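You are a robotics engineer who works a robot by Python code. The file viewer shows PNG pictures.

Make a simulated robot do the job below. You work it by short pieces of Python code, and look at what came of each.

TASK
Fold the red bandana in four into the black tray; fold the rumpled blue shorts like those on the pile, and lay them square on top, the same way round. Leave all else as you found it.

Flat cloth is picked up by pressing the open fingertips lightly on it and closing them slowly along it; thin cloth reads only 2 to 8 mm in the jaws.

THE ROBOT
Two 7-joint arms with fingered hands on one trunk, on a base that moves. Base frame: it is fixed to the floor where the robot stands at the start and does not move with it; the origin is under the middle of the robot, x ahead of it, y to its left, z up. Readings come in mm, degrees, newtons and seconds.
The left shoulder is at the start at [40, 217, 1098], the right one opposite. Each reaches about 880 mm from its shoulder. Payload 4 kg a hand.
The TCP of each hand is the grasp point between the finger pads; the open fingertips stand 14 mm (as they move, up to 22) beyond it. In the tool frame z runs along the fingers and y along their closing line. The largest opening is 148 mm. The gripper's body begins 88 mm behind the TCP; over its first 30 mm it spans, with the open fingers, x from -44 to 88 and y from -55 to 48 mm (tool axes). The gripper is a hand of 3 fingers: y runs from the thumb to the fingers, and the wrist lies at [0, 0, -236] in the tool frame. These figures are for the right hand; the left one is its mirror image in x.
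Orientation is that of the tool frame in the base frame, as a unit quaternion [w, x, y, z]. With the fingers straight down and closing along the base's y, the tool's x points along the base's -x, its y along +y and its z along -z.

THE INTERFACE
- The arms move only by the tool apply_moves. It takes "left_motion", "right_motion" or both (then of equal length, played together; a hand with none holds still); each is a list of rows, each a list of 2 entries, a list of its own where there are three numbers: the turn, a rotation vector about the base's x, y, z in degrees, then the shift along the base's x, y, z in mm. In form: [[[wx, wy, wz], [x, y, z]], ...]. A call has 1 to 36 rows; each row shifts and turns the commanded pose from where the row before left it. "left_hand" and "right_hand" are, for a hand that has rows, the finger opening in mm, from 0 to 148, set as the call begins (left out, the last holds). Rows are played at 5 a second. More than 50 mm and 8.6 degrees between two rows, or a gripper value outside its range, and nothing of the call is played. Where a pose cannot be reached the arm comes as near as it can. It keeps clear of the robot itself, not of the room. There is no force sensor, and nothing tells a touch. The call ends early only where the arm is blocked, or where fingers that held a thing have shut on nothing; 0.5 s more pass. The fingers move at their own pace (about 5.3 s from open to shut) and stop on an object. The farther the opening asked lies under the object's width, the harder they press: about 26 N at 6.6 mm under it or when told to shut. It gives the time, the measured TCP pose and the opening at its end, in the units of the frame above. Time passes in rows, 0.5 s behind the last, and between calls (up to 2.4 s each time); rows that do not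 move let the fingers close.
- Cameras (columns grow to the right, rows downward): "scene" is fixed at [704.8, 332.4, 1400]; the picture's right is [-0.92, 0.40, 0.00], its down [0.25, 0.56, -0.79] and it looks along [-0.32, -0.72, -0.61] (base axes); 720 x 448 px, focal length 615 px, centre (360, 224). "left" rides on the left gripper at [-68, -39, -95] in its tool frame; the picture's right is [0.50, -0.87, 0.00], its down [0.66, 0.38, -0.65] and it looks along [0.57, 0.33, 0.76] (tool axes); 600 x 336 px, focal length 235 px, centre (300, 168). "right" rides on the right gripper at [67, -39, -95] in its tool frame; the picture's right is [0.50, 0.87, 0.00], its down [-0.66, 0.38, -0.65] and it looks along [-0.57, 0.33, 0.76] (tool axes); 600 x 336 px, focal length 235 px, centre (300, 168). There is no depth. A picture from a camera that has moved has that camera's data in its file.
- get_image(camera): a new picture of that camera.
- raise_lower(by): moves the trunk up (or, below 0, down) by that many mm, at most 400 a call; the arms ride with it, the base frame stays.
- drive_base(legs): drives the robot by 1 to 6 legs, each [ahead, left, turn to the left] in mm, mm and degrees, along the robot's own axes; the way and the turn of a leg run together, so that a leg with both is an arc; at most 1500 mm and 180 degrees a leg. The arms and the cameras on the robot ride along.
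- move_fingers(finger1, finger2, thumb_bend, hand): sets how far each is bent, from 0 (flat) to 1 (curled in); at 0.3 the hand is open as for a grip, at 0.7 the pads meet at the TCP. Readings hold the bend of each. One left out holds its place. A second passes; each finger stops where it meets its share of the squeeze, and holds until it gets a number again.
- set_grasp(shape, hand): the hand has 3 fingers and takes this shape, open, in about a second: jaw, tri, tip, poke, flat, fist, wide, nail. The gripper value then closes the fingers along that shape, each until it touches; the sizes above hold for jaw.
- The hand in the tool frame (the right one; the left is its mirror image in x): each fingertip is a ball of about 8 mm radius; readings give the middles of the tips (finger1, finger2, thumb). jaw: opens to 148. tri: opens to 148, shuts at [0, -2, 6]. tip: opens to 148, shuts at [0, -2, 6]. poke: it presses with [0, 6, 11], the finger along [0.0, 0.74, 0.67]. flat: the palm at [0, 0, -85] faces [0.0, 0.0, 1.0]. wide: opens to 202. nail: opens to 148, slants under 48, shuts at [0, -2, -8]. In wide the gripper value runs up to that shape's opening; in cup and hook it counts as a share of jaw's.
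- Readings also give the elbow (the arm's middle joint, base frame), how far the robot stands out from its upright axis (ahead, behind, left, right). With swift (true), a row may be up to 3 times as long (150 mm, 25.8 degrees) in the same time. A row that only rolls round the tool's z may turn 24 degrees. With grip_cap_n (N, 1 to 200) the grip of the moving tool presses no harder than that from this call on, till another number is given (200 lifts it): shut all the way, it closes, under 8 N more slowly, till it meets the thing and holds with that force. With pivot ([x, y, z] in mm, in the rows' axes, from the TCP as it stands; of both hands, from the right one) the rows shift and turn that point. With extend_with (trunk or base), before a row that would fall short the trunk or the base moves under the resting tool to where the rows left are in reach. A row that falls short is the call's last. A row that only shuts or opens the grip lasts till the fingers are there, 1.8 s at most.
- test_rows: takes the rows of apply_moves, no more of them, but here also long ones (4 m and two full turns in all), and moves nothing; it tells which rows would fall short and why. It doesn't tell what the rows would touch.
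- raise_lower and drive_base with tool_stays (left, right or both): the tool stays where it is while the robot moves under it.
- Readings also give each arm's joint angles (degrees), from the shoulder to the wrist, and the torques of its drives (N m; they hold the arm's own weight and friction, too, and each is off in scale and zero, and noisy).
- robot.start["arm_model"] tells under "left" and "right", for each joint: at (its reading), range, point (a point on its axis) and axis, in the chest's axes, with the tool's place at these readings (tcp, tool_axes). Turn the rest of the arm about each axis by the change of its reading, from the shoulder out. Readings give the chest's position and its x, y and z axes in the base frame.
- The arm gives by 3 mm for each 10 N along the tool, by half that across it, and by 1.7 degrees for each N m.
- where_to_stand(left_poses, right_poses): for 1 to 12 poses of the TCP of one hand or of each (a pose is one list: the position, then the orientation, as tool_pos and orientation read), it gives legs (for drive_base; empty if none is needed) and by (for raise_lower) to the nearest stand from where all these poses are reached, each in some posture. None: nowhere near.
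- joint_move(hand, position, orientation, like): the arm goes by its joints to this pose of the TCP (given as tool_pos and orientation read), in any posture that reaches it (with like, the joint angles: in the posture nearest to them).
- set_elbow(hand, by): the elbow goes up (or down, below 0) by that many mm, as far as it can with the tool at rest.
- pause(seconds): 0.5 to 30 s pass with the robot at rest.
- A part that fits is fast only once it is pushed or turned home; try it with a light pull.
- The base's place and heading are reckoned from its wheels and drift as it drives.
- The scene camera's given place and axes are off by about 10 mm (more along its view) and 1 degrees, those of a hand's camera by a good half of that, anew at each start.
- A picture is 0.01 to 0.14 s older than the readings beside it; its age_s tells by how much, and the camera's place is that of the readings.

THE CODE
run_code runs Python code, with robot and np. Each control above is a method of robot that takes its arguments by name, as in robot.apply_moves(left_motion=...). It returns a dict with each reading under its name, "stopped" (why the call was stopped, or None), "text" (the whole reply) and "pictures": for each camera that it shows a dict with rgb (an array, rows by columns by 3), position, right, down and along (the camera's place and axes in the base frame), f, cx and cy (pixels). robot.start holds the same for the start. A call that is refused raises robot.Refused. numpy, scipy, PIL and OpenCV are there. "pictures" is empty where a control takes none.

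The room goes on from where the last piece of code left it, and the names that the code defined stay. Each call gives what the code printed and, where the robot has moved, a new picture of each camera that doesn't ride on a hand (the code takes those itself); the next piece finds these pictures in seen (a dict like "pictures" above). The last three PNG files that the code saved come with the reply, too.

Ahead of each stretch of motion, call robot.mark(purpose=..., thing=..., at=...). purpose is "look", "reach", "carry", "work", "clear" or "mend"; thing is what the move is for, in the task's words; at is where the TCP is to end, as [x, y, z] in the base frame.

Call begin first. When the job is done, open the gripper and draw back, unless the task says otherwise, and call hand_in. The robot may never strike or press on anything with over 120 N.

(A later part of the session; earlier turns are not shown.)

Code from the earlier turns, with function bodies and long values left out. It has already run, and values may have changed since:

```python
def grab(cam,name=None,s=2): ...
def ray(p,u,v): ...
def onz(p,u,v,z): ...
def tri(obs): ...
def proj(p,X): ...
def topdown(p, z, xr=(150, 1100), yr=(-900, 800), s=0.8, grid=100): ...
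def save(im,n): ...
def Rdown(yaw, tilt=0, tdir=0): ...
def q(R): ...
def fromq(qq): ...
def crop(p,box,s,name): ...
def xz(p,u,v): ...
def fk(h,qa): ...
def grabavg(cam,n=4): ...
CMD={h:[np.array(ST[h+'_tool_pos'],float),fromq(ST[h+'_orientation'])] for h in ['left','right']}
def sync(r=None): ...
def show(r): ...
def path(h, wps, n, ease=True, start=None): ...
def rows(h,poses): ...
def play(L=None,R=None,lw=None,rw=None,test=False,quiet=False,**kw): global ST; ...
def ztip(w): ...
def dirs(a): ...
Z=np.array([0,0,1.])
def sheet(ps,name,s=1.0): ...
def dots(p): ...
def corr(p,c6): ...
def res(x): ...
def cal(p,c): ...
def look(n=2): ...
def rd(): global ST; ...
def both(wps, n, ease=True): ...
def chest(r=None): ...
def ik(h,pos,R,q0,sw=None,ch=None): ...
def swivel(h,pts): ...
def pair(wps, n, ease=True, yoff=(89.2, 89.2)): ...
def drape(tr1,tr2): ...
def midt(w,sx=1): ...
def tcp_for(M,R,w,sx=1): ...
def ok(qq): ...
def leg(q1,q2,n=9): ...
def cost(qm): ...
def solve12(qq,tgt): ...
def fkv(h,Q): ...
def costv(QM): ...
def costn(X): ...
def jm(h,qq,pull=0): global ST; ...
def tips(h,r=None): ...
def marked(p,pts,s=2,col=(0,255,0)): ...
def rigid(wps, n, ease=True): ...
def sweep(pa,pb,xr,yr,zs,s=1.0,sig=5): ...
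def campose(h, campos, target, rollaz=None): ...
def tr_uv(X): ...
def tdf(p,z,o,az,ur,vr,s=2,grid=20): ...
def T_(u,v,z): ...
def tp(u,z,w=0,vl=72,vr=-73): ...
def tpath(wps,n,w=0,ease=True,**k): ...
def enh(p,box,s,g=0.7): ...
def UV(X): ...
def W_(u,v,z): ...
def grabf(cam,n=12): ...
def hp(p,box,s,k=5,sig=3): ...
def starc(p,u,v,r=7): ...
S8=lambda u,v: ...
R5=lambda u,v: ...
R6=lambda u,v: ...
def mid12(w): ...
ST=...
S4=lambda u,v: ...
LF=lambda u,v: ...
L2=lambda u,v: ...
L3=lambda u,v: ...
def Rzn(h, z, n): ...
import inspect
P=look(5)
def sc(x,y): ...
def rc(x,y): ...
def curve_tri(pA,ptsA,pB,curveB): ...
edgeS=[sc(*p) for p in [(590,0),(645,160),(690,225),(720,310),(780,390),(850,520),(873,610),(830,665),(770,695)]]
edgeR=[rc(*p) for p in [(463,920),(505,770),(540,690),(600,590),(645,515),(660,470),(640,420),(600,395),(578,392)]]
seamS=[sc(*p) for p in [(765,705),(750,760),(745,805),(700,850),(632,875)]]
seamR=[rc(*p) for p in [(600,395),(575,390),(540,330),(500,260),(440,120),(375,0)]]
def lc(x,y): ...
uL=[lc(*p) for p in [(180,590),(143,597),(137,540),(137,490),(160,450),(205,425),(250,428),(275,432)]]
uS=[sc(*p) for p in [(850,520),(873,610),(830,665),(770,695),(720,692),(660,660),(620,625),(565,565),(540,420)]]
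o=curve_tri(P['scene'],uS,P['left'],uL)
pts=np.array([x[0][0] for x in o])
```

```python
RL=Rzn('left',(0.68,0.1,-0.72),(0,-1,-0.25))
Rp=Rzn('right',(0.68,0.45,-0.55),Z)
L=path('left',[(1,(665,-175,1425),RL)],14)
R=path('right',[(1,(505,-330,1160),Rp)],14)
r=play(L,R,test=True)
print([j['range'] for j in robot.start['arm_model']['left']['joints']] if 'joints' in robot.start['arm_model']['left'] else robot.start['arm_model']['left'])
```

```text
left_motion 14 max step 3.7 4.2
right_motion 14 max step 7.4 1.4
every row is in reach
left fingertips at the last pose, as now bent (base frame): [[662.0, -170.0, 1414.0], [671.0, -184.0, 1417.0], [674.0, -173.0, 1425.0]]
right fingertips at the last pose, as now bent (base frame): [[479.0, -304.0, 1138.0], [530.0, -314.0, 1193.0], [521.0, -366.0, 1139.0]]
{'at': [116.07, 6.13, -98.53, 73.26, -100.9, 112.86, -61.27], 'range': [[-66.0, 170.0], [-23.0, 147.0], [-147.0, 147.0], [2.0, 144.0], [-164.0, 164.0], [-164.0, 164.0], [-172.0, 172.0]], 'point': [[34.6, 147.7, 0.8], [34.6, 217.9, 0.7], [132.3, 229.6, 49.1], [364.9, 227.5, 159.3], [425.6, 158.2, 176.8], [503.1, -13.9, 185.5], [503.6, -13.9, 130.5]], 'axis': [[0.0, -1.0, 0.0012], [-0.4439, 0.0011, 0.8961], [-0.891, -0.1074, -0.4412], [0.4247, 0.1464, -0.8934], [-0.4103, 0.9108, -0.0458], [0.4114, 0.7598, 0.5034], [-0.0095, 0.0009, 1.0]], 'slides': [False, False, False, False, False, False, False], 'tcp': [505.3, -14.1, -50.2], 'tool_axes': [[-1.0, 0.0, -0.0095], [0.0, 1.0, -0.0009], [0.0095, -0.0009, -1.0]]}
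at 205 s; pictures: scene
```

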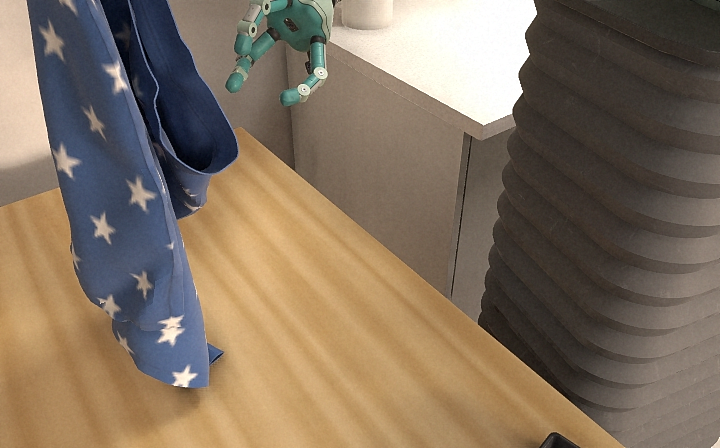

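```python
robot.mark(purpose='reach',thing='second waist corner of the blue shorts',at=[505,-330,1160])
r=play(L,R)
P=look(3)
sheet([P['left'],P['right']],'a0',1.5)
```

```text
t 208.6 stopped None base [50.5, -114.5, -0.0] chest [59.9, -120.4, 1317.2]
left [663.2, -176.3, 1425.4] err [-1.8 -1.3  0.4] rot [0.1 0.1 0.1] w 0.0 [0.68, 0.68, 0.7] tips [[-8.9, 7.7, 6.7], [8.2, 3.6, 9.6], [-0.4, -7.0, 7.0]]
   q [131.5, -3.3, -101.8, 66.7, -120.6, 101.2, 59.4] tau [17.9, 3.91, 3.99, -4.92, -1.02, -0.56, 0.02] elb [370.0, 48.0, 1554.0]
right [506.9, -331.4, 1160.5] err [ 1.9 -1.4  0.5] rot [ 0.1 -0.2  0. ] w 70.9 [0.51, 0.51, 0.51] tips [[38.1, 21.5, 5.6], [-37.5, 21.9, 5.6], [-0.2, -42.7, 5.7]]
   q [44.1, 71.8, -42.5, 144.7, -146.7, 65.5, 142.4] tau [6.38, 6.52, 4.03, 0.25, -0.67, -0.42, 0.0] elb [203.0, -675.0, 1237.0]
at 210 s; pictures: scene, a0.png
```

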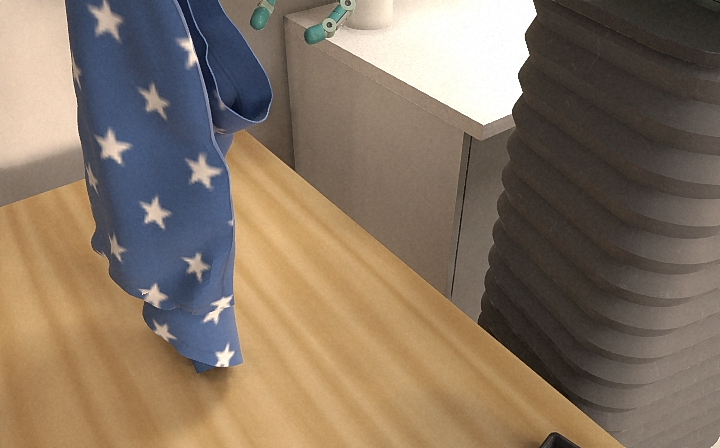

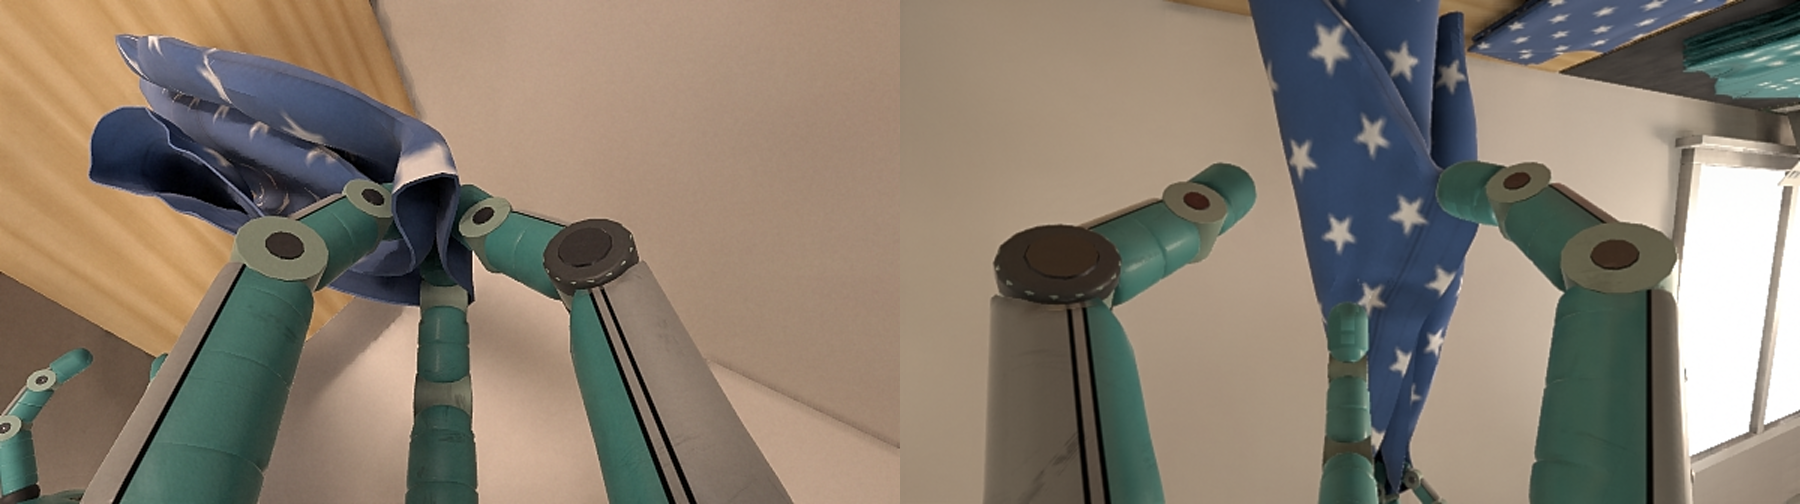

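```python
P=look(5)
save(enh(P['scene'],(140,0,320,160),6),'a1')
save(enh(P['left'],(30,0,330,220),4),'a2')
save(enh(P['right'],(220,0,440,336),3.5),'a3')
```

```text
at 210 s; pictures: a1.png, a2.png, a3.png
```

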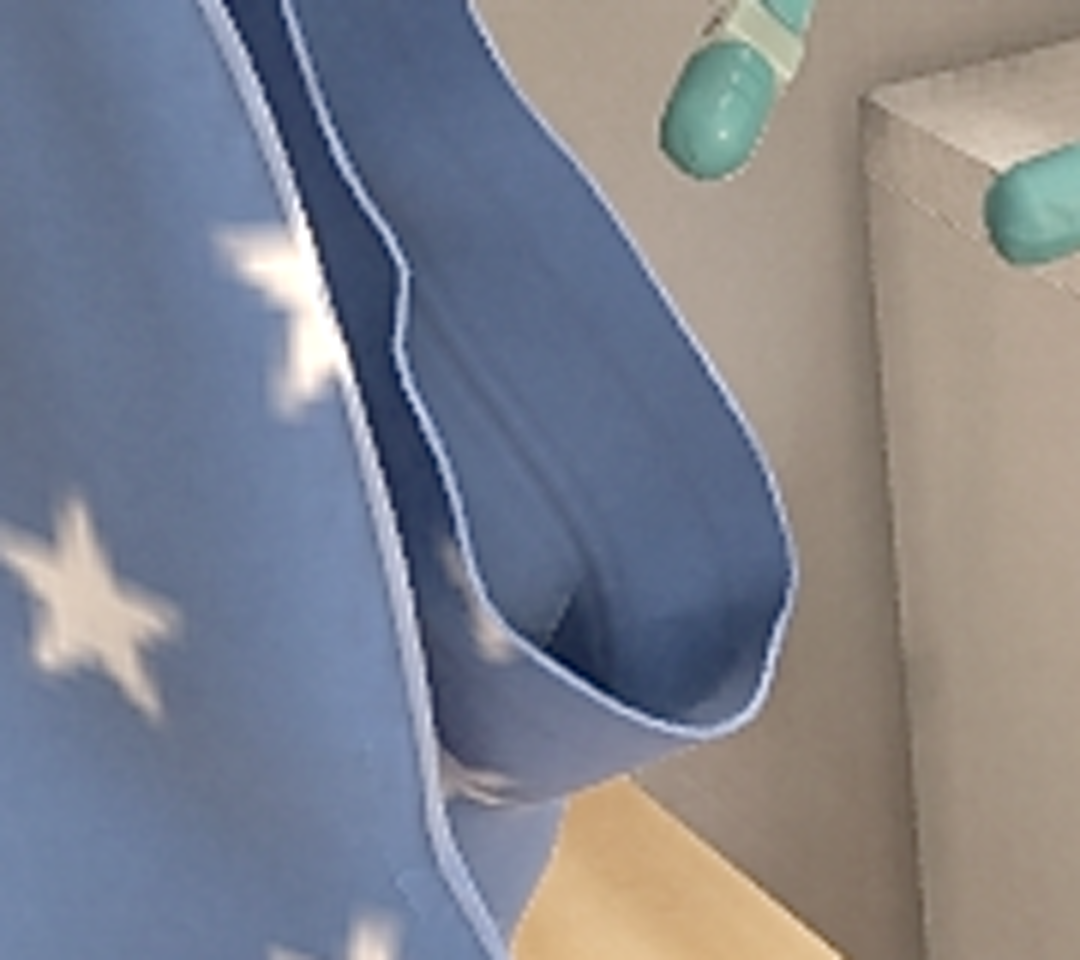

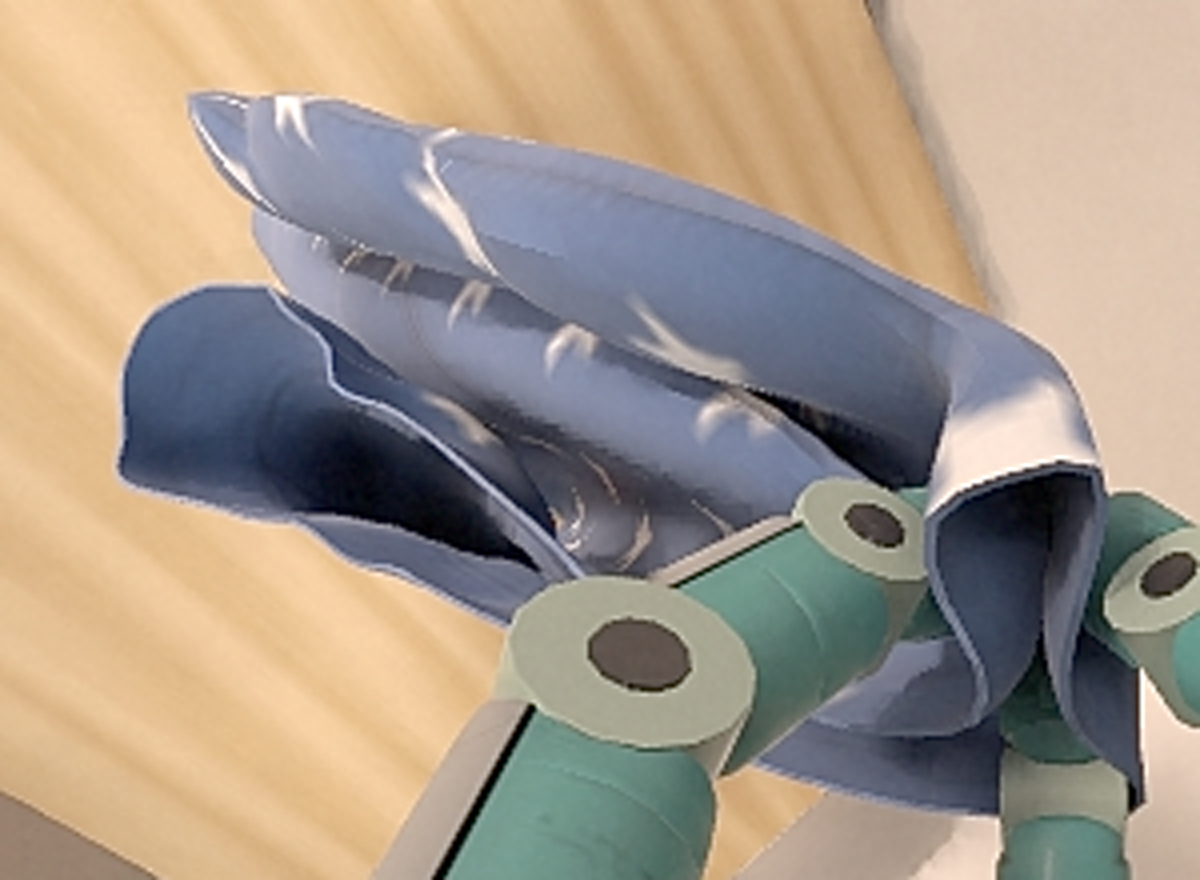

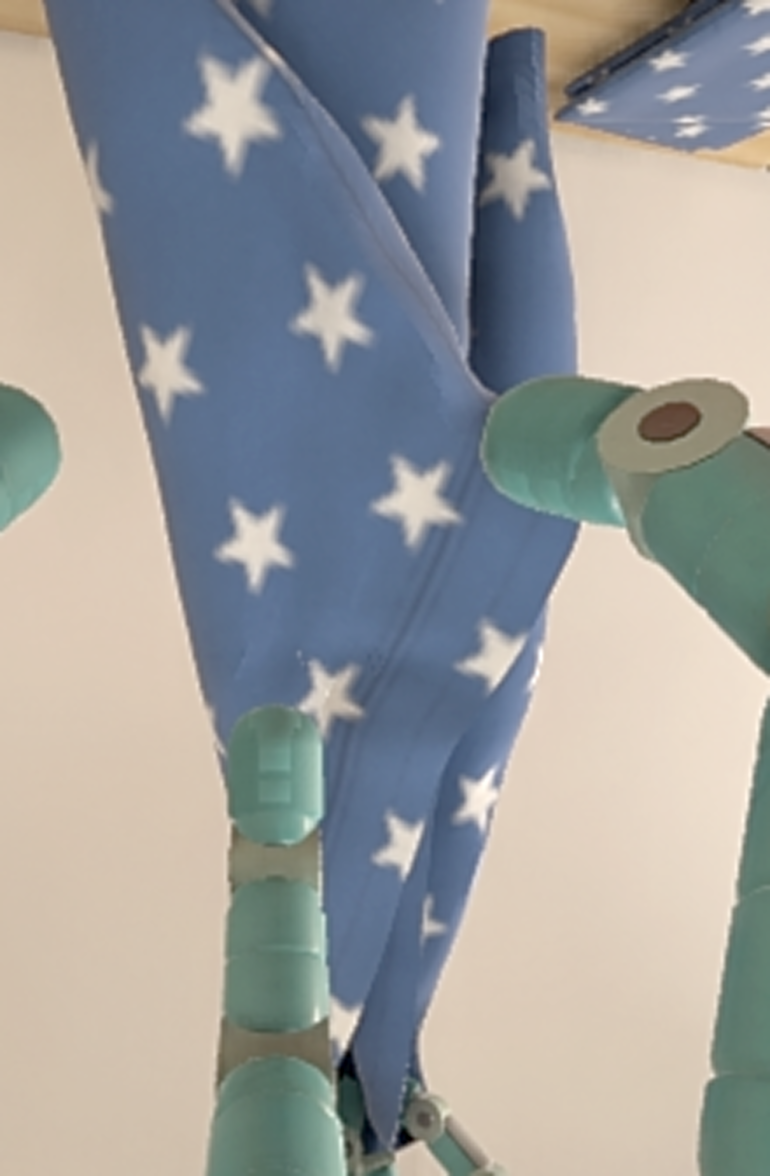

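```python
def sc(x,y): return 140+x/6,y/6
def lc(x,y): return 30+x/4,y/4
uL=[lc(*p) for p in [(505,620),(400,572),(290,518),(200,503),(122,475),(125,400),(135,335),(165,305),(215,287),(272,290),(320,340),(335,385),(410,420),(500,500),(580,580)]]
uS=[sc(*p) for p in [(580,170),(700,340),(770,470),(795,570),(775,650),(755,710),(705,737),(620,708),(520,640),(475,585),(400,350),(407,270),(320,110)]]
o=curve_tri(P['scene'],uS,P['left'],uL)
pts=np.array([x[0][0] for x in o])
print(tri([(P['scene'],*sc(795,570)),(P['left'],*lc(122,475))]))
print(tri([(P['scene'],241,364),(P['left'],*lc(192,95))]))
save(marked(P['right'],list(pts),2.5),'a1')
```

```text
[237.  28.] (array([ 590.6, -188.5, 1200.1]), [0.1, 0.1]) [101. 129.]
[257.  57.] (array([ 576.5, -185.3, 1173.8]), [0.0, 0.0]) [ 81. 126.]
[268.  78.] (array([ 574.1, -160.2, 1163.5]), [0.0, 0.0]) [ 61. 102.]
[272.  95.] (array([ 570.1, -166.4, 1144.2]), [0.0, 0.0]) [ 61. 106.]
[269. 108.] (array([ 576.7, -156.8, 1136.9]), [0.0, 0.0]) [62. 95.]
[266. 118.] (array([ 570.1, -199.6, 1104.3]), [0.0, 0.0]) [ 80. 126.]
[258. 123.] (array([ 591.6, -143.5, 1132.3]), [0.0, 0.0]) [70. 78.]
[243. 118.] (array([ 588.8, -215.4, 1100.6]), [0.0, 0.0]) [104. 130.]
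[227. 107.] (array([ 600.4, -232.2, 1107.3]), [0.1, 0.1]) [122. 139.]
[219.  98.] (array([ 619.6, -153.5, 1157.2]), [0.0, 0.0]) [107.  81.]
[207.  58.] (array([ 622. , -171.6, 1185. ]), [0.0, 0.0]) [123. 100.]
[208.  45.] (array([ 620.1, -168. , 1197.5]), [0.1, 0.1]) [121.  99.]
[193.  18.] (array([ 619. , -233. , 1197.9]), [0.1, 0.1]) [152. 153.]
(array([ 564.3, -179.6, 1137.4]), [2.4, 2.4])
(array([643.6, -87.5, 897.6]), [4.3, 4.3])
at 210 s; pictures: a1.png
```

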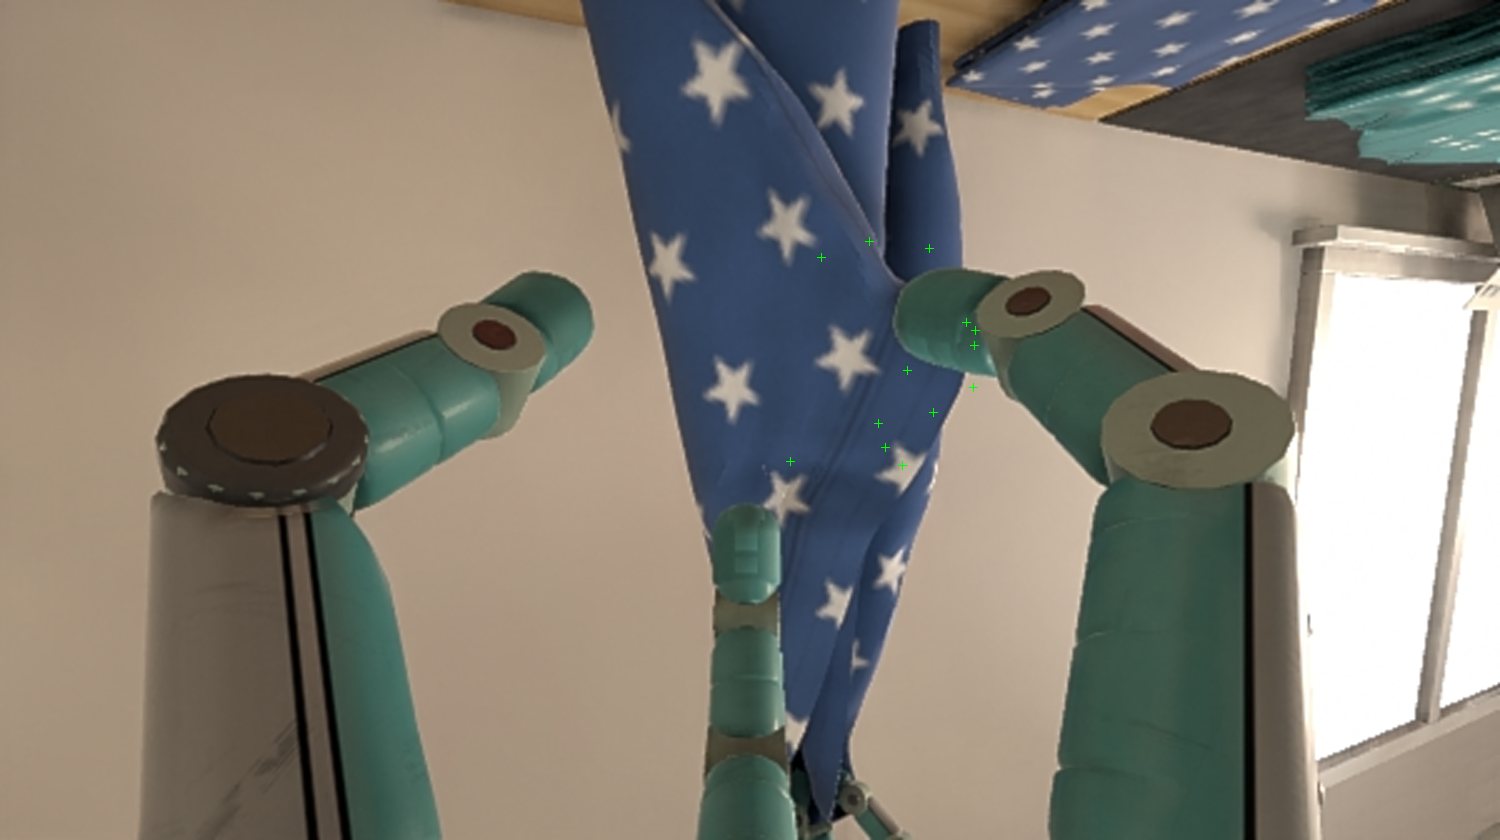

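```python
im=topdown(P['left'],1135,(520,700),(-260,-100),6,20)
save(im,'a1')
for p in [(122,475),(125,400),(135,335),(165,305),(215,287),(272,290)]:
    print(p,[onz(P['left'],*lc(*p),z).round() for z in (1125,1135,1150)])
for p in [(795,570),(775,650),(755,710),(705,737),(620,708),(520,640),(475,585)]:
    print(p,[onz(P['scene'],*sc(*p),z).round() for z in (1125,1135,1150)])
print(tips('left'),ST['left_tool_pos'])
```

```text
(122, 475) [array([ 561., -181., 1125.]), array([ 562., -180., 1135.]), array([ 563., -177., 1150.])]
(125, 400) [array([ 572., -163., 1125.]), array([ 573., -162., 1135.]), array([ 574., -160., 1150.])]
(135, 335) [array([ 583., -148., 1125.]), array([ 584., -147., 1135.]), array([ 585., -146., 1150.])]
(165, 305) [array([ 593., -143., 1125.]), array([ 594., -142., 1135.]), array([ 594., -141., 1150.])]
(215, 287) [array([ 606., -142., 1125.]), array([ 606., -141., 1135.]), array([ 606., -140., 1150.])]
(272, 290) [array([ 618., -146., 1125.]), array([ 618., -145., 1135.]), array([ 617., -144., 1150.])]
(795, 570) [array([ 560., -204., 1125.]), array([ 565., -185., 1135.]), array([ 573., -155., 1150.])]
(775, 650) [array([ 571., -179., 1125.]), array([ 576., -160., 1135.]), array([ 583., -132., 1150.])]
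(755, 710) [array([ 579., -162., 1125.]), array([ 584., -144., 1135.]), array([ 591., -116., 1150.])]
(705, 737) [array([ 589., -157., 1125.]), array([ 593., -139., 1135.]), array([ 599., -112., 1150.])]
(620, 708) [array([ 598., -170., 1125.]), array([ 602., -152., 1135.]), array([ 607., -124., 1150.])]
(520, 640) [array([ 607., -198., 1125.]), array([ 610., -178., 1135.]), array([ 615., -149., 1150.])]
(475, 585) [array([ 609., -219., 1125.]), array([ 612., -198., 1135.]), array([ 617., -168., 1150.])]
[[ 659.86004401 -169.97523629 1413.90078012]
 [ 670.00964865 -184.19553393 1417.42195329]
 [ 672.44836205 -172.77480762 1424.95187278]] [663.2, -176.3, 1425.4]
at 210 s; pictures: a1.png
```

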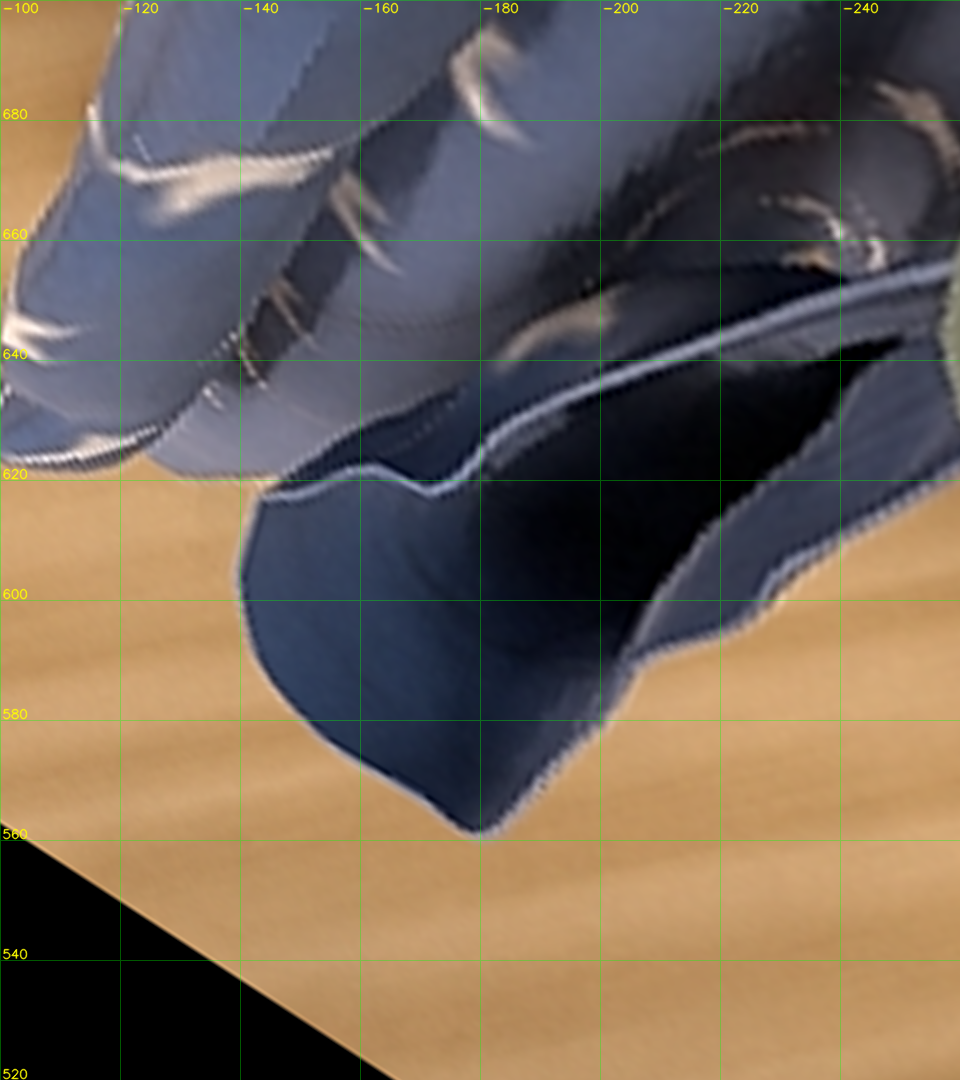

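```python
U0=np.array([580,-162,1146.])
for z_,n_ in [((0.72,-0.5,-0.48),(0.3,0.25,0.92)),((0.7,-0.4,-0.6),(0.45,0.25,0.85)),((0.76,-0.48,-0.44),(0.6,0.5,0.6))]:
    Rp=Rzn('right',z_,n_);zz=Rp.apply(Z)
    Tp=tcp_for(U0-70*zz,Rp,70,1)
    R=path('right',[(0.5,(490,-225,1195)),(1,Tp,Rp)],20)+path('right',[(1,tcp_for(U0+24*zz,Rp,70,1),Rp)],8,start=(Tp,Rp))
    print(Tp.round(),(Tp-236*zz).round())
    r=play(None,R,test=True)
    qq=np.array(ST['right_joint angles'])
    for p_,R_ in R[:20]: qq,e=ik('right',p_,R_,qq)
    print(qq.round(),e)
```

```text
[ 538. -122. 1200.] [ 368.   -4. 1313.]
right_motion 28 max step 14.8 3.8
right hand would fall short: row 1, 2, 3, 4, 5, 6, 7, 8, 9, 10, 11, 12, 13, 14, 15, 17, 18, 19, 20 (row 1: joint 4 at its end (1 is at the shoulder); short by 7.0 mm and 2.0 degrees; another posture of the arm reaches the last pose; with extend_with the robot looks for a place from which the rows are in reach)
right fingertips at the last pose, as now bent (base frame): [[611.0, -143.0, 1121.0], [636.0, -169.0, 1187.0], [585.0, -207.0, 1148.0]]
[ 107.   -8. -106.  109. -197.  174.  157.] 6.865230267196841e-06
[ 542. -129. 1207.] [ 378.  -35. 1348.]
right_motion 28 max step 14.8 3.3
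right hand would fall short: row 1, 2, 3, 4, 5, 6, 7, 8, 9, 10, 11, 12, 13, 15, 17, 19 (row 1: joint 4 at its end (1 is at the shoulder); short by 7.0 mm and 1.0 degrees; another posture of the arm reaches the last pose; with extend_with the robot looks for a place from which the rows are in reach)
right fingertips at the last pose, as now bent (base frame): [[604.0, -139.0, 1118.0], [642.0, -163.0, 1178.0], [590.0, -206.0, 1146.0]]
[ 104.   -1.  -98.  112. -189.  165.  153.] 5.917765750520312e-06
[ 536. -115. 1192.] [ 357.   -2. 1296.]
right_motion 28 max step 14.8 3.7
right hand would fall short: row 1, 2, 3, 4, 5, 6, 7, 8, 9, 10, 11, 12, 13, 14, 16, 17, 18, 19, 20 (row 1: joint 4 at its end (1 is at the shoulder); short by 7.0 mm and 2.0 degrees; another posture of the arm reaches the last pose; with extend_with the robot looks for a place from which the rows are in reach)
right fingertips at the last pose, as now bent (base frame): [[601.0, -148.0, 1110.0], [641.0, -143.0, 1173.0], [596.0, -202.0, 1161.0]]
[ 108.  -10. -110.  110. -189.  166.  142.] 7.077158754035669e-06
at 210 s; pictures: scene
```

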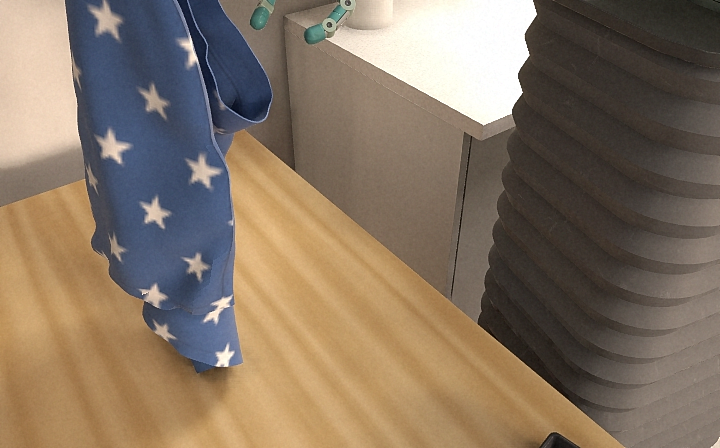

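```python
RL=Rzn('left',(0.35,0.3,-0.89),dirs(-5)[0])
Rp=Rzn('right',(0.6,0.62,-0.5),Z)
L=path('left',[(1,(630,-115,1425),RL)],18)
R=path('right',[(1,(525,-320,1160),Rp)],18)
r=play(L,R,test=True)
qq=np.array(ST['left_joint angles'])
for p_,R_ in L: qq,e=ik('left',p_,R_,qq)
print(qq.round(),e)
```

```text
left_motion 18 max step 4.9 6.1
right_motion 18 max step 1.6 0.9
every row is in reach
left fingertips at the last pose, as now bent (base frame): [[627.0, -123.0, 1414.0], [641.0, -115.0, 1420.0], [629.0, -108.0, 1420.0]]
right fingertips at the last pose, as now bent (base frame): [[495.0, -299.0, 1138.0], [544.0, -301.0, 1195.0], [549.0, -351.0, 1139.0]]
[ 131.   -9. -107.   43. -121.  131.  109.] 2.7454894903813643e-06
at 210 s; pictures: scene
```

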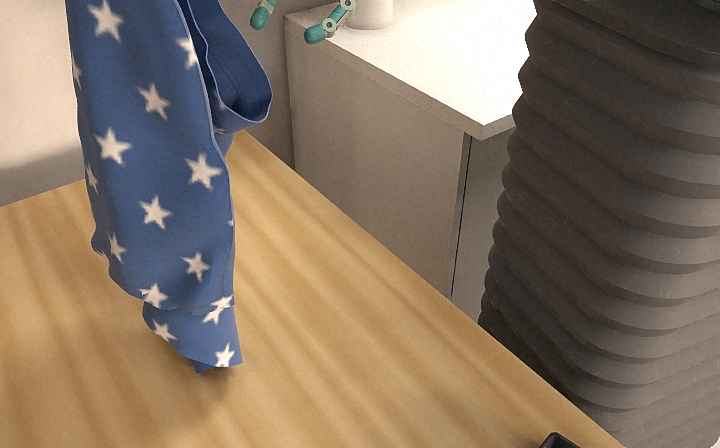

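```python
robot.mark(purpose='carry',thing='blue shorts: turn the second waist corner toward the right hand',at=[630,-115,1425])
r=play(L,R)
P=look(4)
sheet([P['left'],P['right']],'a0',1.5)
```

```text
t 214.5 stopped None base [50.5, -114.5, -0.0] chest [60.0, -120.5, 1317.2]
left [629.4, -116.3, 1425.3] err [-0.6 -1.3  0.3] rot [0.3 0.1 0.1] w 0.0 [0.68, 0.68, 0.7] tips [[-9.5, 5.8, 8.5], [7.2, 4.9, 8.8], [-0.4, -7.0, 7.0]]
   q [132.2, -8.8, -107.8, 45.4, -119.7, 130.6, 110.5] tau [17.88, 4.58, 2.23, -4.96, -0.73, -0.51, -0.02] elb [365.0, 15.0, 1551.0]
right [525.4, -320.9, 1160.3] err [ 0.4 -0.9  0.3] rot [-0.1  0.2  0.1] w 70.9 [0.51, 0.51, 0.51] tips [[38.1, 21.5, 5.6], [-37.5, 21.9, 5.6], [-0.2, -42.7, 5.7]]
   q [43.5, 72.2, -43.3, 134.4, -123.9, 48.0, 122.2] tau [6.37, 7.77, 4.96, 0.73, -0.3, -0.59, 0.04] elb [201.0, -676.0, 1238.0]
at 215 s; pictures: scene, a0.png
```

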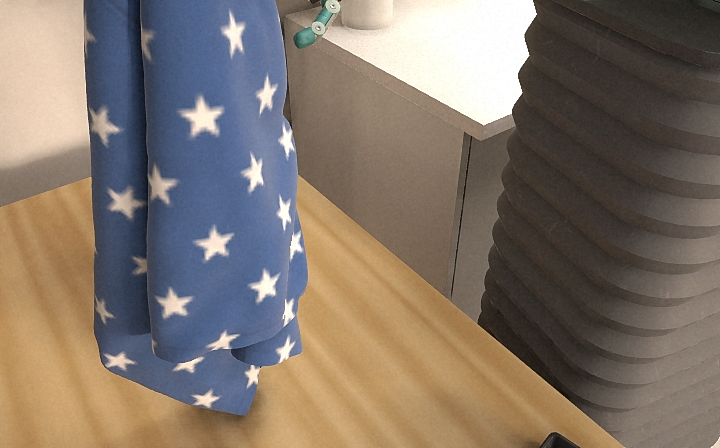

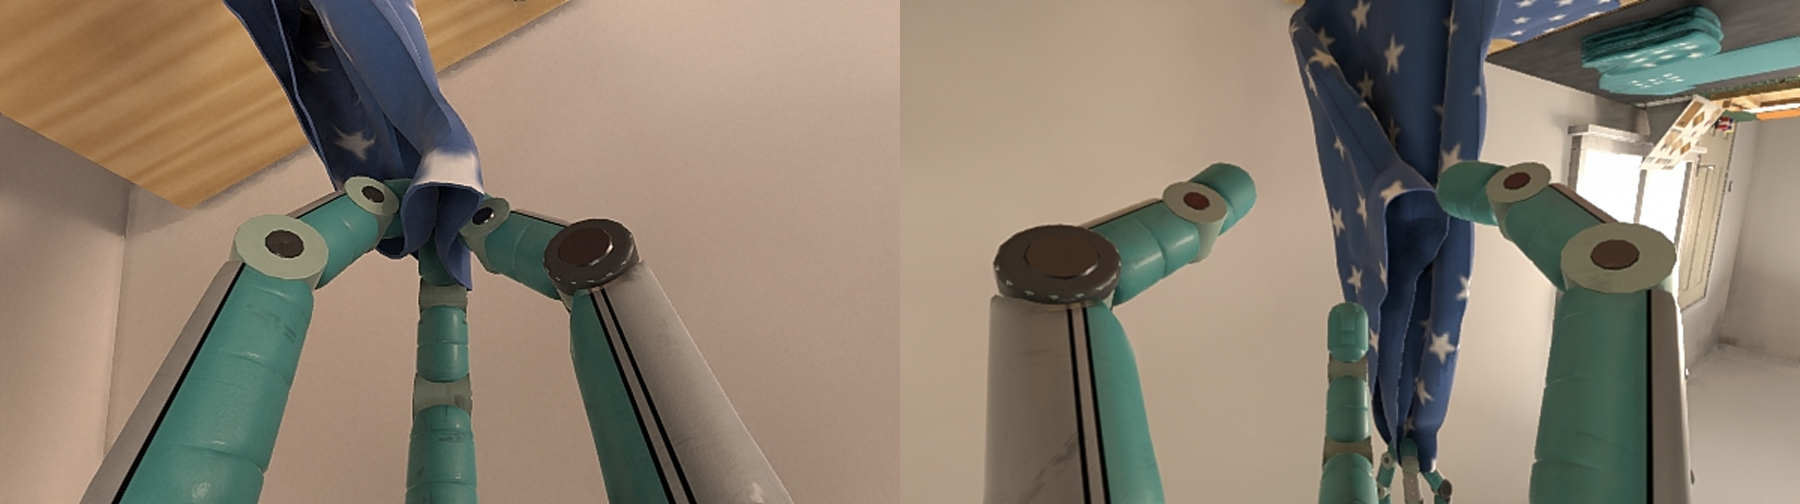

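```python
Pa=look(6)
save(enh(Pa['right'],(250,0,410,220),5),'a1')
save(hp(Pa['right'],(270,40,400,190),7),'a2')
save(enh(Pa['left'],(130,0,350,210),4),'a3')
```

```text
at 215 s; pictures: a1.png, a2.png, a3.png
```

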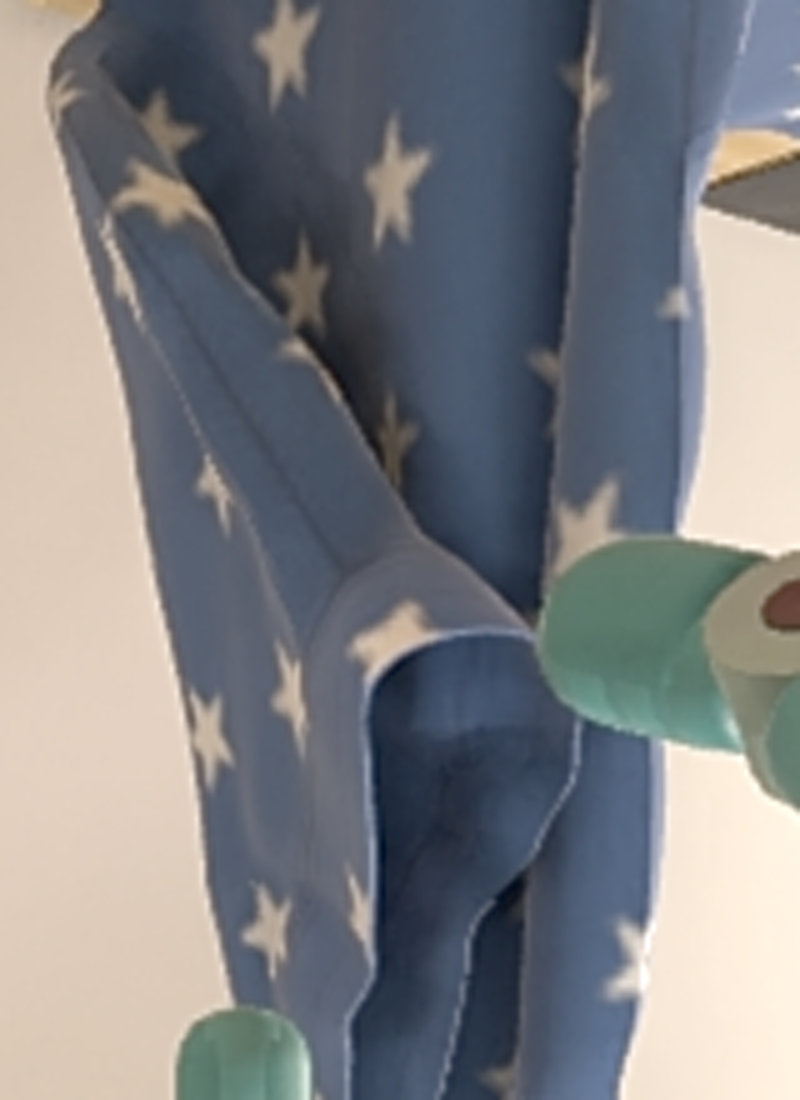

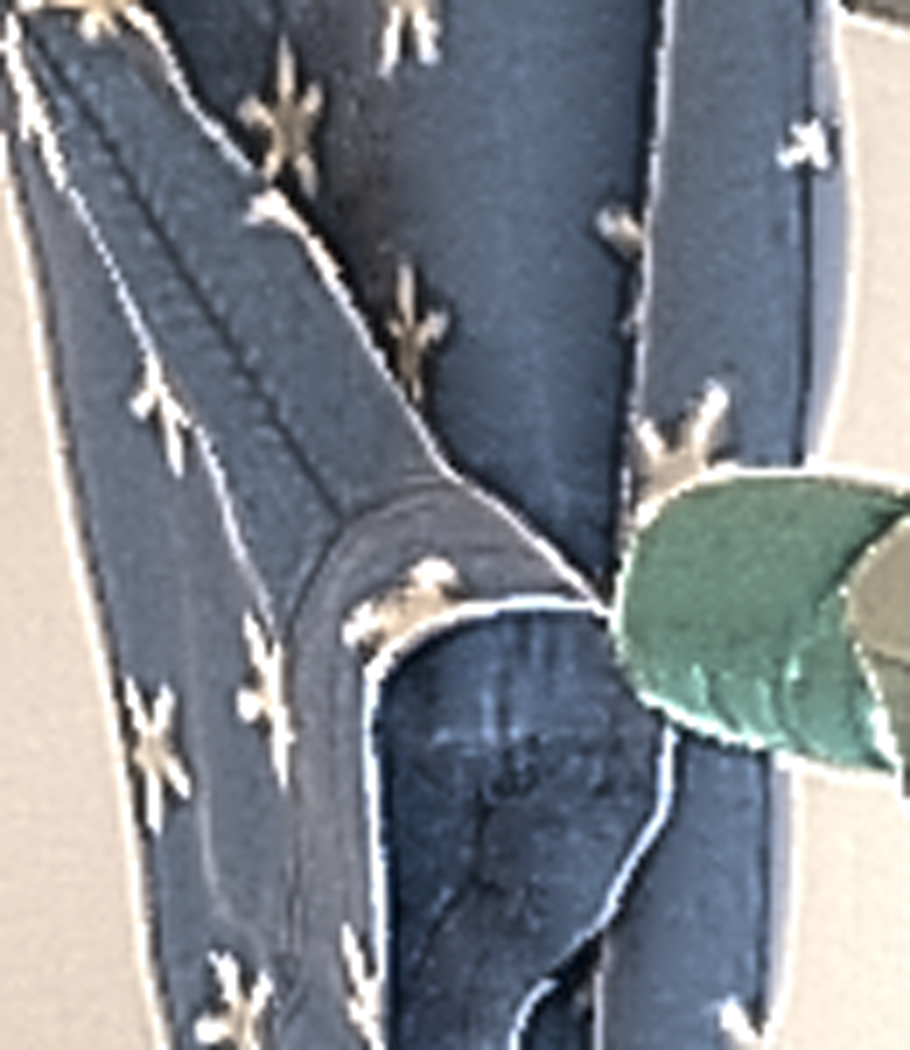

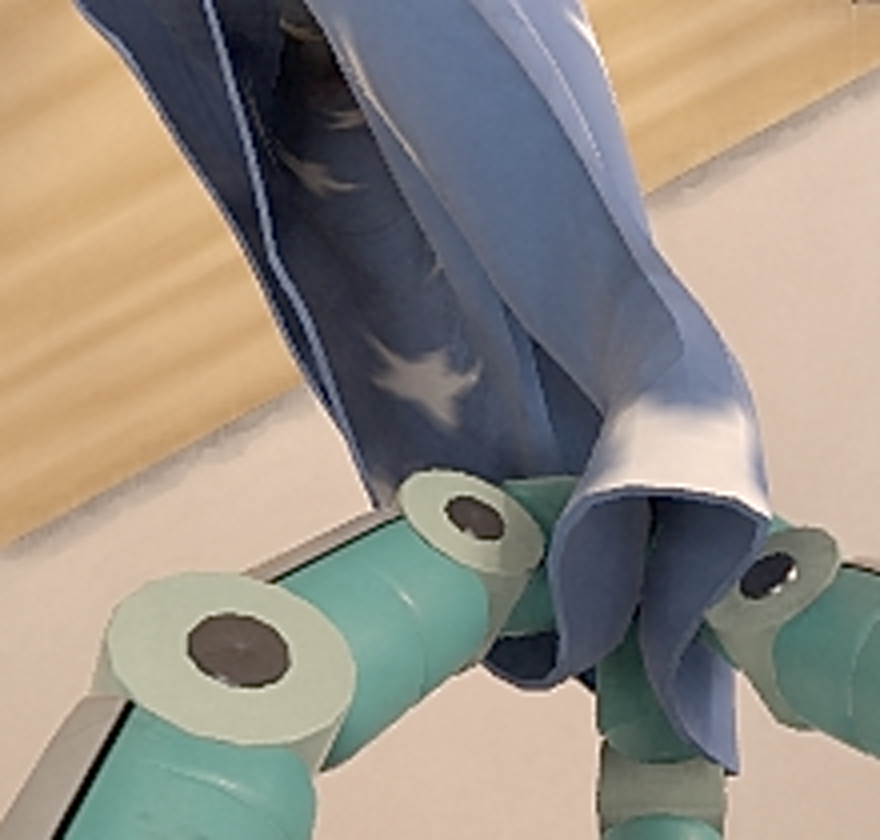

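```python
o,d=ray(Pa['right'],329.5,130)
print(o.round(),d.round(2))
for t in range(140,280,15):
    X=o+t*d;print(t,X.round(),np.linalg.norm(X-CMD['left'][0]).round(),proj(Pa['left'],X[None])[0].round(),proj(Pa['scene'],X[None])[0].round())
# strand edge: left picture vs right picture
def lc(x,y): return 130+x/4,y/4
def rc(x,y): return 250+x/5,y/5
eR=[rc(*p) for p in [(372,700),(372,850),(372,975),(352,1020),(345,1100)]]+[(317,240),(322,280)]
_=curve_tri(Pa['left'],[lc(*p) for p in [(78,0),(115,45),(170,130),(230,225)]],Pa['right'],eR)
eR=[rc(*p) for p in [(575,730),(572,790),(540,850),(480,920),(465,1000),(440,1100)]]+[(332,240),(330,280)]
_=curve_tri(Pa['left'],[lc(*p) for p in [(208,0),(235,110),(265,230),(300,330)]],Pa['right'],eR)
```

```text
[ 443. -411. 1137.] [0.59 0.81 0.02]
140 [ 525. -298. 1141.] 354.0 [[-162. -211.]] [[277.  40.]]
155 [ 534. -285. 1141.] 345.0 [[-116. -188.]] [[273.  45.]]
170 [ 543. -273. 1141.] 336.0 [[ -75. -167.]] [[268.  50.]]
185 [ 551. -261. 1142.] 328.0 [[ -38. -149.]] [[263.  55.]]
200 [ 560. -249. 1142.] 321.0 [[  -5. -133.]] [[258.  61.]]
215 [ 569. -237. 1142.] 314.0 [[  25. -118.]] [[253.  66.]]
230 [ 578. -225. 1143.] 307.0 [[  53. -104.]] [[247.  72.]]
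245 [ 587. -213. 1143.] 301.0 [[ 77. -92.]] [[241.  79.]]
260 [ 596. -201. 1143.] 296.0 [[100. -80.]] [[235.  85.]]
275 [ 604. -188. 1144.] 292.0 [[121. -70.]] [[229.  92.]]
[150.   0.] (array([ 623.9, -178.5, 1241.1]), [0.0, 0.0]) [320. 205.]
[159.  11.] (array([ 628. , -174.1, 1253. ]), [0.0, 0.0]) [320. 212.]
[172.  32.] (array([ 634.3, -168.4, 1276.3]), [0.0, 0.0]) [318. 226.]
[188.  56.] (array([ 641.1, -162.6, 1300.8]), [0.0, 0.0]) [317. 239.]
[182.   0.] (array([ 615.9, -151. , 1274.2]), [0.0, 0.0]) [337. 224.]
[189.  28.] (array([ 622.2, -152.3, 1299.6]), [0.0, 0.0]) [332. 240.]
[196.  58.] (array([ 623.2, -152.1, 1334.2]), [0.0, 0.0]) [331. 262.]
[205.  82.] (array([ 624.6, -150.8, 1358.2]), [0.1, 0.1]) [330. 276.]
at 215 s; pictures: none, as the robot has not moved
```

```python
C1=np.array([590,-209,1143.])
s=np.r_[np.cos(np.radians(26))*dirs(45)[0][:2],-np.sin(np.radians(26))]
lft=dirs(45)[1];up=np.cross(s,lft)
print(s,lft,up)
th=np.radians(15);n=up*np.cos(th)+lft*np.sin(th)
Rp=Rzn('right',s,n)
Tp=tcp_for(C1+20*n-55*s,Rp,62,1)
print(Tp.round())
R=path('right',[(1,Tp,Rp)],8)
robot.mark(purpose='reach',thing='second waist corner of the blue shorts',at=[float(x) for x in Tp])
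r=play(None,R,rw=62)
Pb=look(6)
save(enh(Pb['right'],(170,0,450,300),3.5),'a1')
```

```text
[ 0.63554337  0.63554337 -0.43837115] [-0.70710678  0.70710678  0.        ] [0.30997521 0.30997521 0.89879405]
[ 556. -229. 1204.]
t 216.9 stopped None base [50.5, -114.5, -0.0] chest [60.7, -119.8, 1318.7]
left [629.8, -116.0, 1425.2] err [-0.2 -1.   0.2] rot [0.3 0.1 0.1] w 0.0 [0.68, 0.68, 0.7] tips [[-9.5, 5.8, 8.5], [7.2, 4.9, 8.8], [-0.4, -7.0, 7.0]]
   q [132.2, -8.6, -107.7, 45.9, -119.8, 130.4, 111.0] tau [18.61, 3.76, 2.49, -4.69, -0.7, -0.37, 0.06] elb [365.0, 16.0, 1552.0]
right [556.5, -229.7, 1203.9] err [ 0.7 -1.  -0.1] rot [-0.1  0.1  0.2] w 61.8 [0.53, 0.54, 0.53] tips [[33.7, 18.2, 6.2], [-32.8, 19.2, 5.5], [0.0, -38.5, 6.2]]
   q [57.1, 54.3, -49.7, 135.5, -143.9, 64.9, 119.9] tau [9.93, 3.13, 4.52, 0.84, -0.64, -0.49, 0.03] elb [300.0, -617.0, 1210.0]
at 217 s; pictures: scene, a1.png
```

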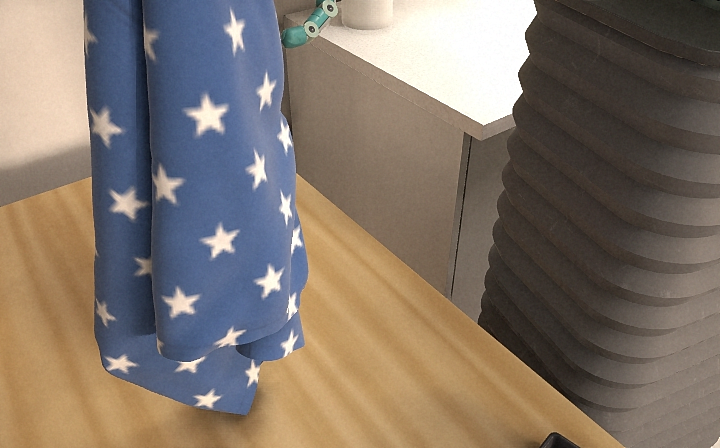

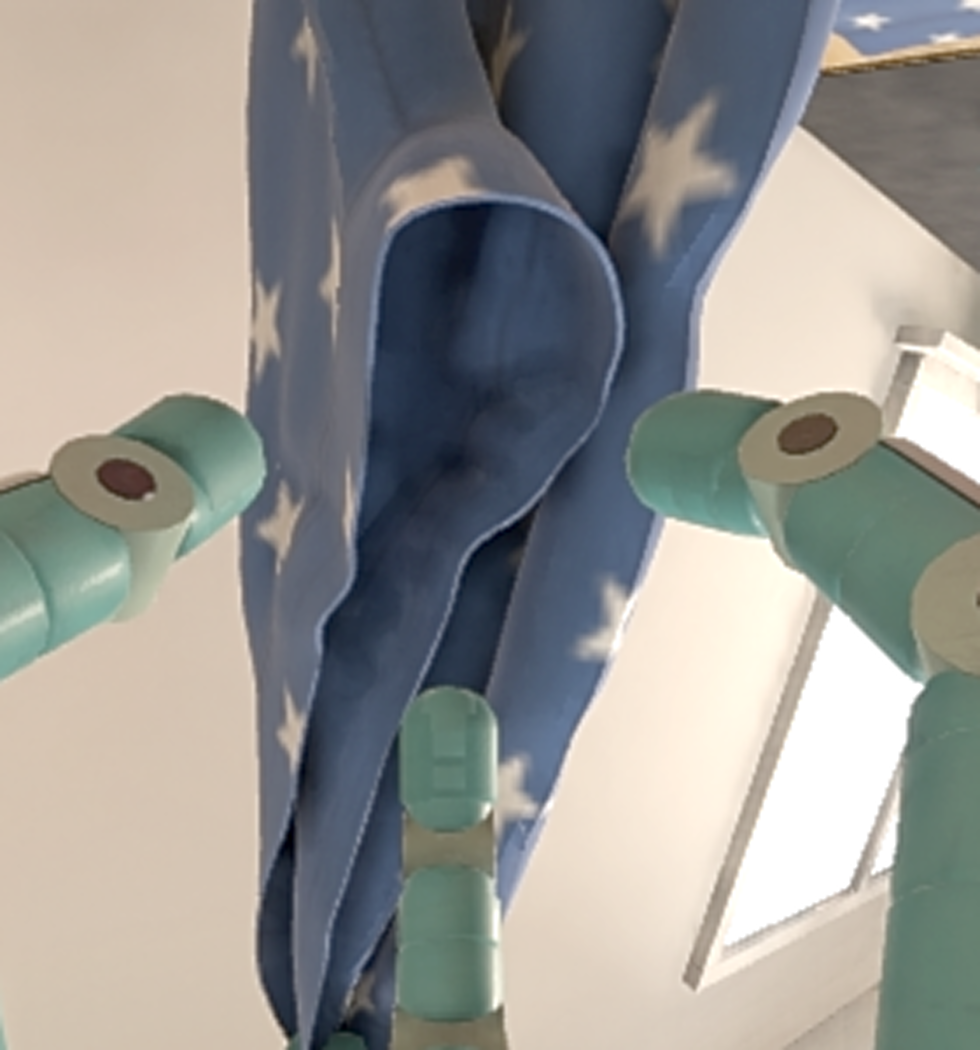

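```python
def ra(x,y): return 250+x/5,y/5
def rb(x,y): return 170+x/3.5,y/3.5
A,B=Pa['right'],Pb['right']
F={'seam-band':((318.9,114.3),rb(413,130)),'corner':((329.5,130),rb(432,210)),'kinkA':(ra(372,975),rb(354,580)),'kinkA2':(ra(352,1020),rb(323,622)),'kinkB':(ra(480,915),rb(472,548)),'bulge':(ra(577,755),rb(622,335)),'star side':(ra(372,690),rb(387,240)),'star2':(ra(290,695),rb(332,280))}
X={}
Rn=CMD['right'][1];Mn=CMD['right'][0]+Rn.apply(midt(62,1))
for k,(a,b) in F.items():
    X[k],e=tri([(A,*a),(B,*b)]);d=X[k]-Mn
    print(k,X[k],e,'fwd,n,left',np.round([d@s,d@n,d@np.cross(n,s)]))
_=curve_tri(B,[rb(*p) for p in [(387,240),(377,300),(370,400),(480,201),(540,207),(590,240),(620,310),(605,400),(560,475)]],A,[ra(*p) for p in [(372,975),(374,850),(370,700),(385,662),(430,637),(480,630),(535,637),(570,690),(577,755),(565,805),(540,850),(480,915)]])
```

```text
seam-band [ 620.2 -190.9 1126.5] [1.5, 1.5] fwd,n,left [ 93. -22.  -8.]
corner [ 595.9 -205.  1144.7] [3.1, 3.1] fwd,n,left [ 61. -16.  -2.]
kinkA [ 598.9 -204.2 1217.4] [1.2, 1.2] fwd,n,left [ 31.  48. -21.]
kinkA2 [ 596.4 -213.9 1225. ] [0.9, 0.9] fwd,n,left [ 20.  50. -27.]
kinkB [ 600.2 -159.9 1211.7] [2.2, 2.2] fwd,n,left [63. 65.  6.]
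bulge [ 550.3 -208.5 1162.1] [2.0, 2.0] fwd,n,left [22. -8. 26.]
star side [ 592.8 -218.1 1153. ] [3.4, 3.4] fwd,n,left [ 47. -15. -10.]
star2 [ 645.4 -181.2 1157.1] [1.8, 1.8] fwd,n,left [102.  12. -29.]
[281.  69.] (array([ 557.8, -258.7, 1162.2]), [0.0, 0.0]) [324. 155.]
[278.  86.] (array([ 556.8, -259.5, 1168.8]), [0.0, 0.0]) [325. 164.]
[276. 114.] (array([ 563.5, -250.1, 1180.1]), [0.1, 0.1]) [325. 174.]
[307.  57.] (array([ 590.1, -203.8, 1142.9]), [0.0, 0.0]) [332. 130.]
[324.  59.] (array([ 585.6, -191.1, 1139.8]), [0.0, 0.0]) [342. 127.]
[339.  69.] (array([ 512.1, -292.4, 1167.6]), [0.0, 0.0]) [352. 177.]
[347.  89.] (array([ 587.8, -145. , 1149.1]), [0.0, 0.0]) [361. 134.]
[343. 114.] (array([ 659.5,   -2.1, 1165.5]), [0.0, 0.0]) [364. 139.]
[330. 136.] (array([ 565.7, -192.4, 1186.8]), [0.0, 0.0]) [356. 172.]
at 217 s; pictures: none, as the robot has not moved
```

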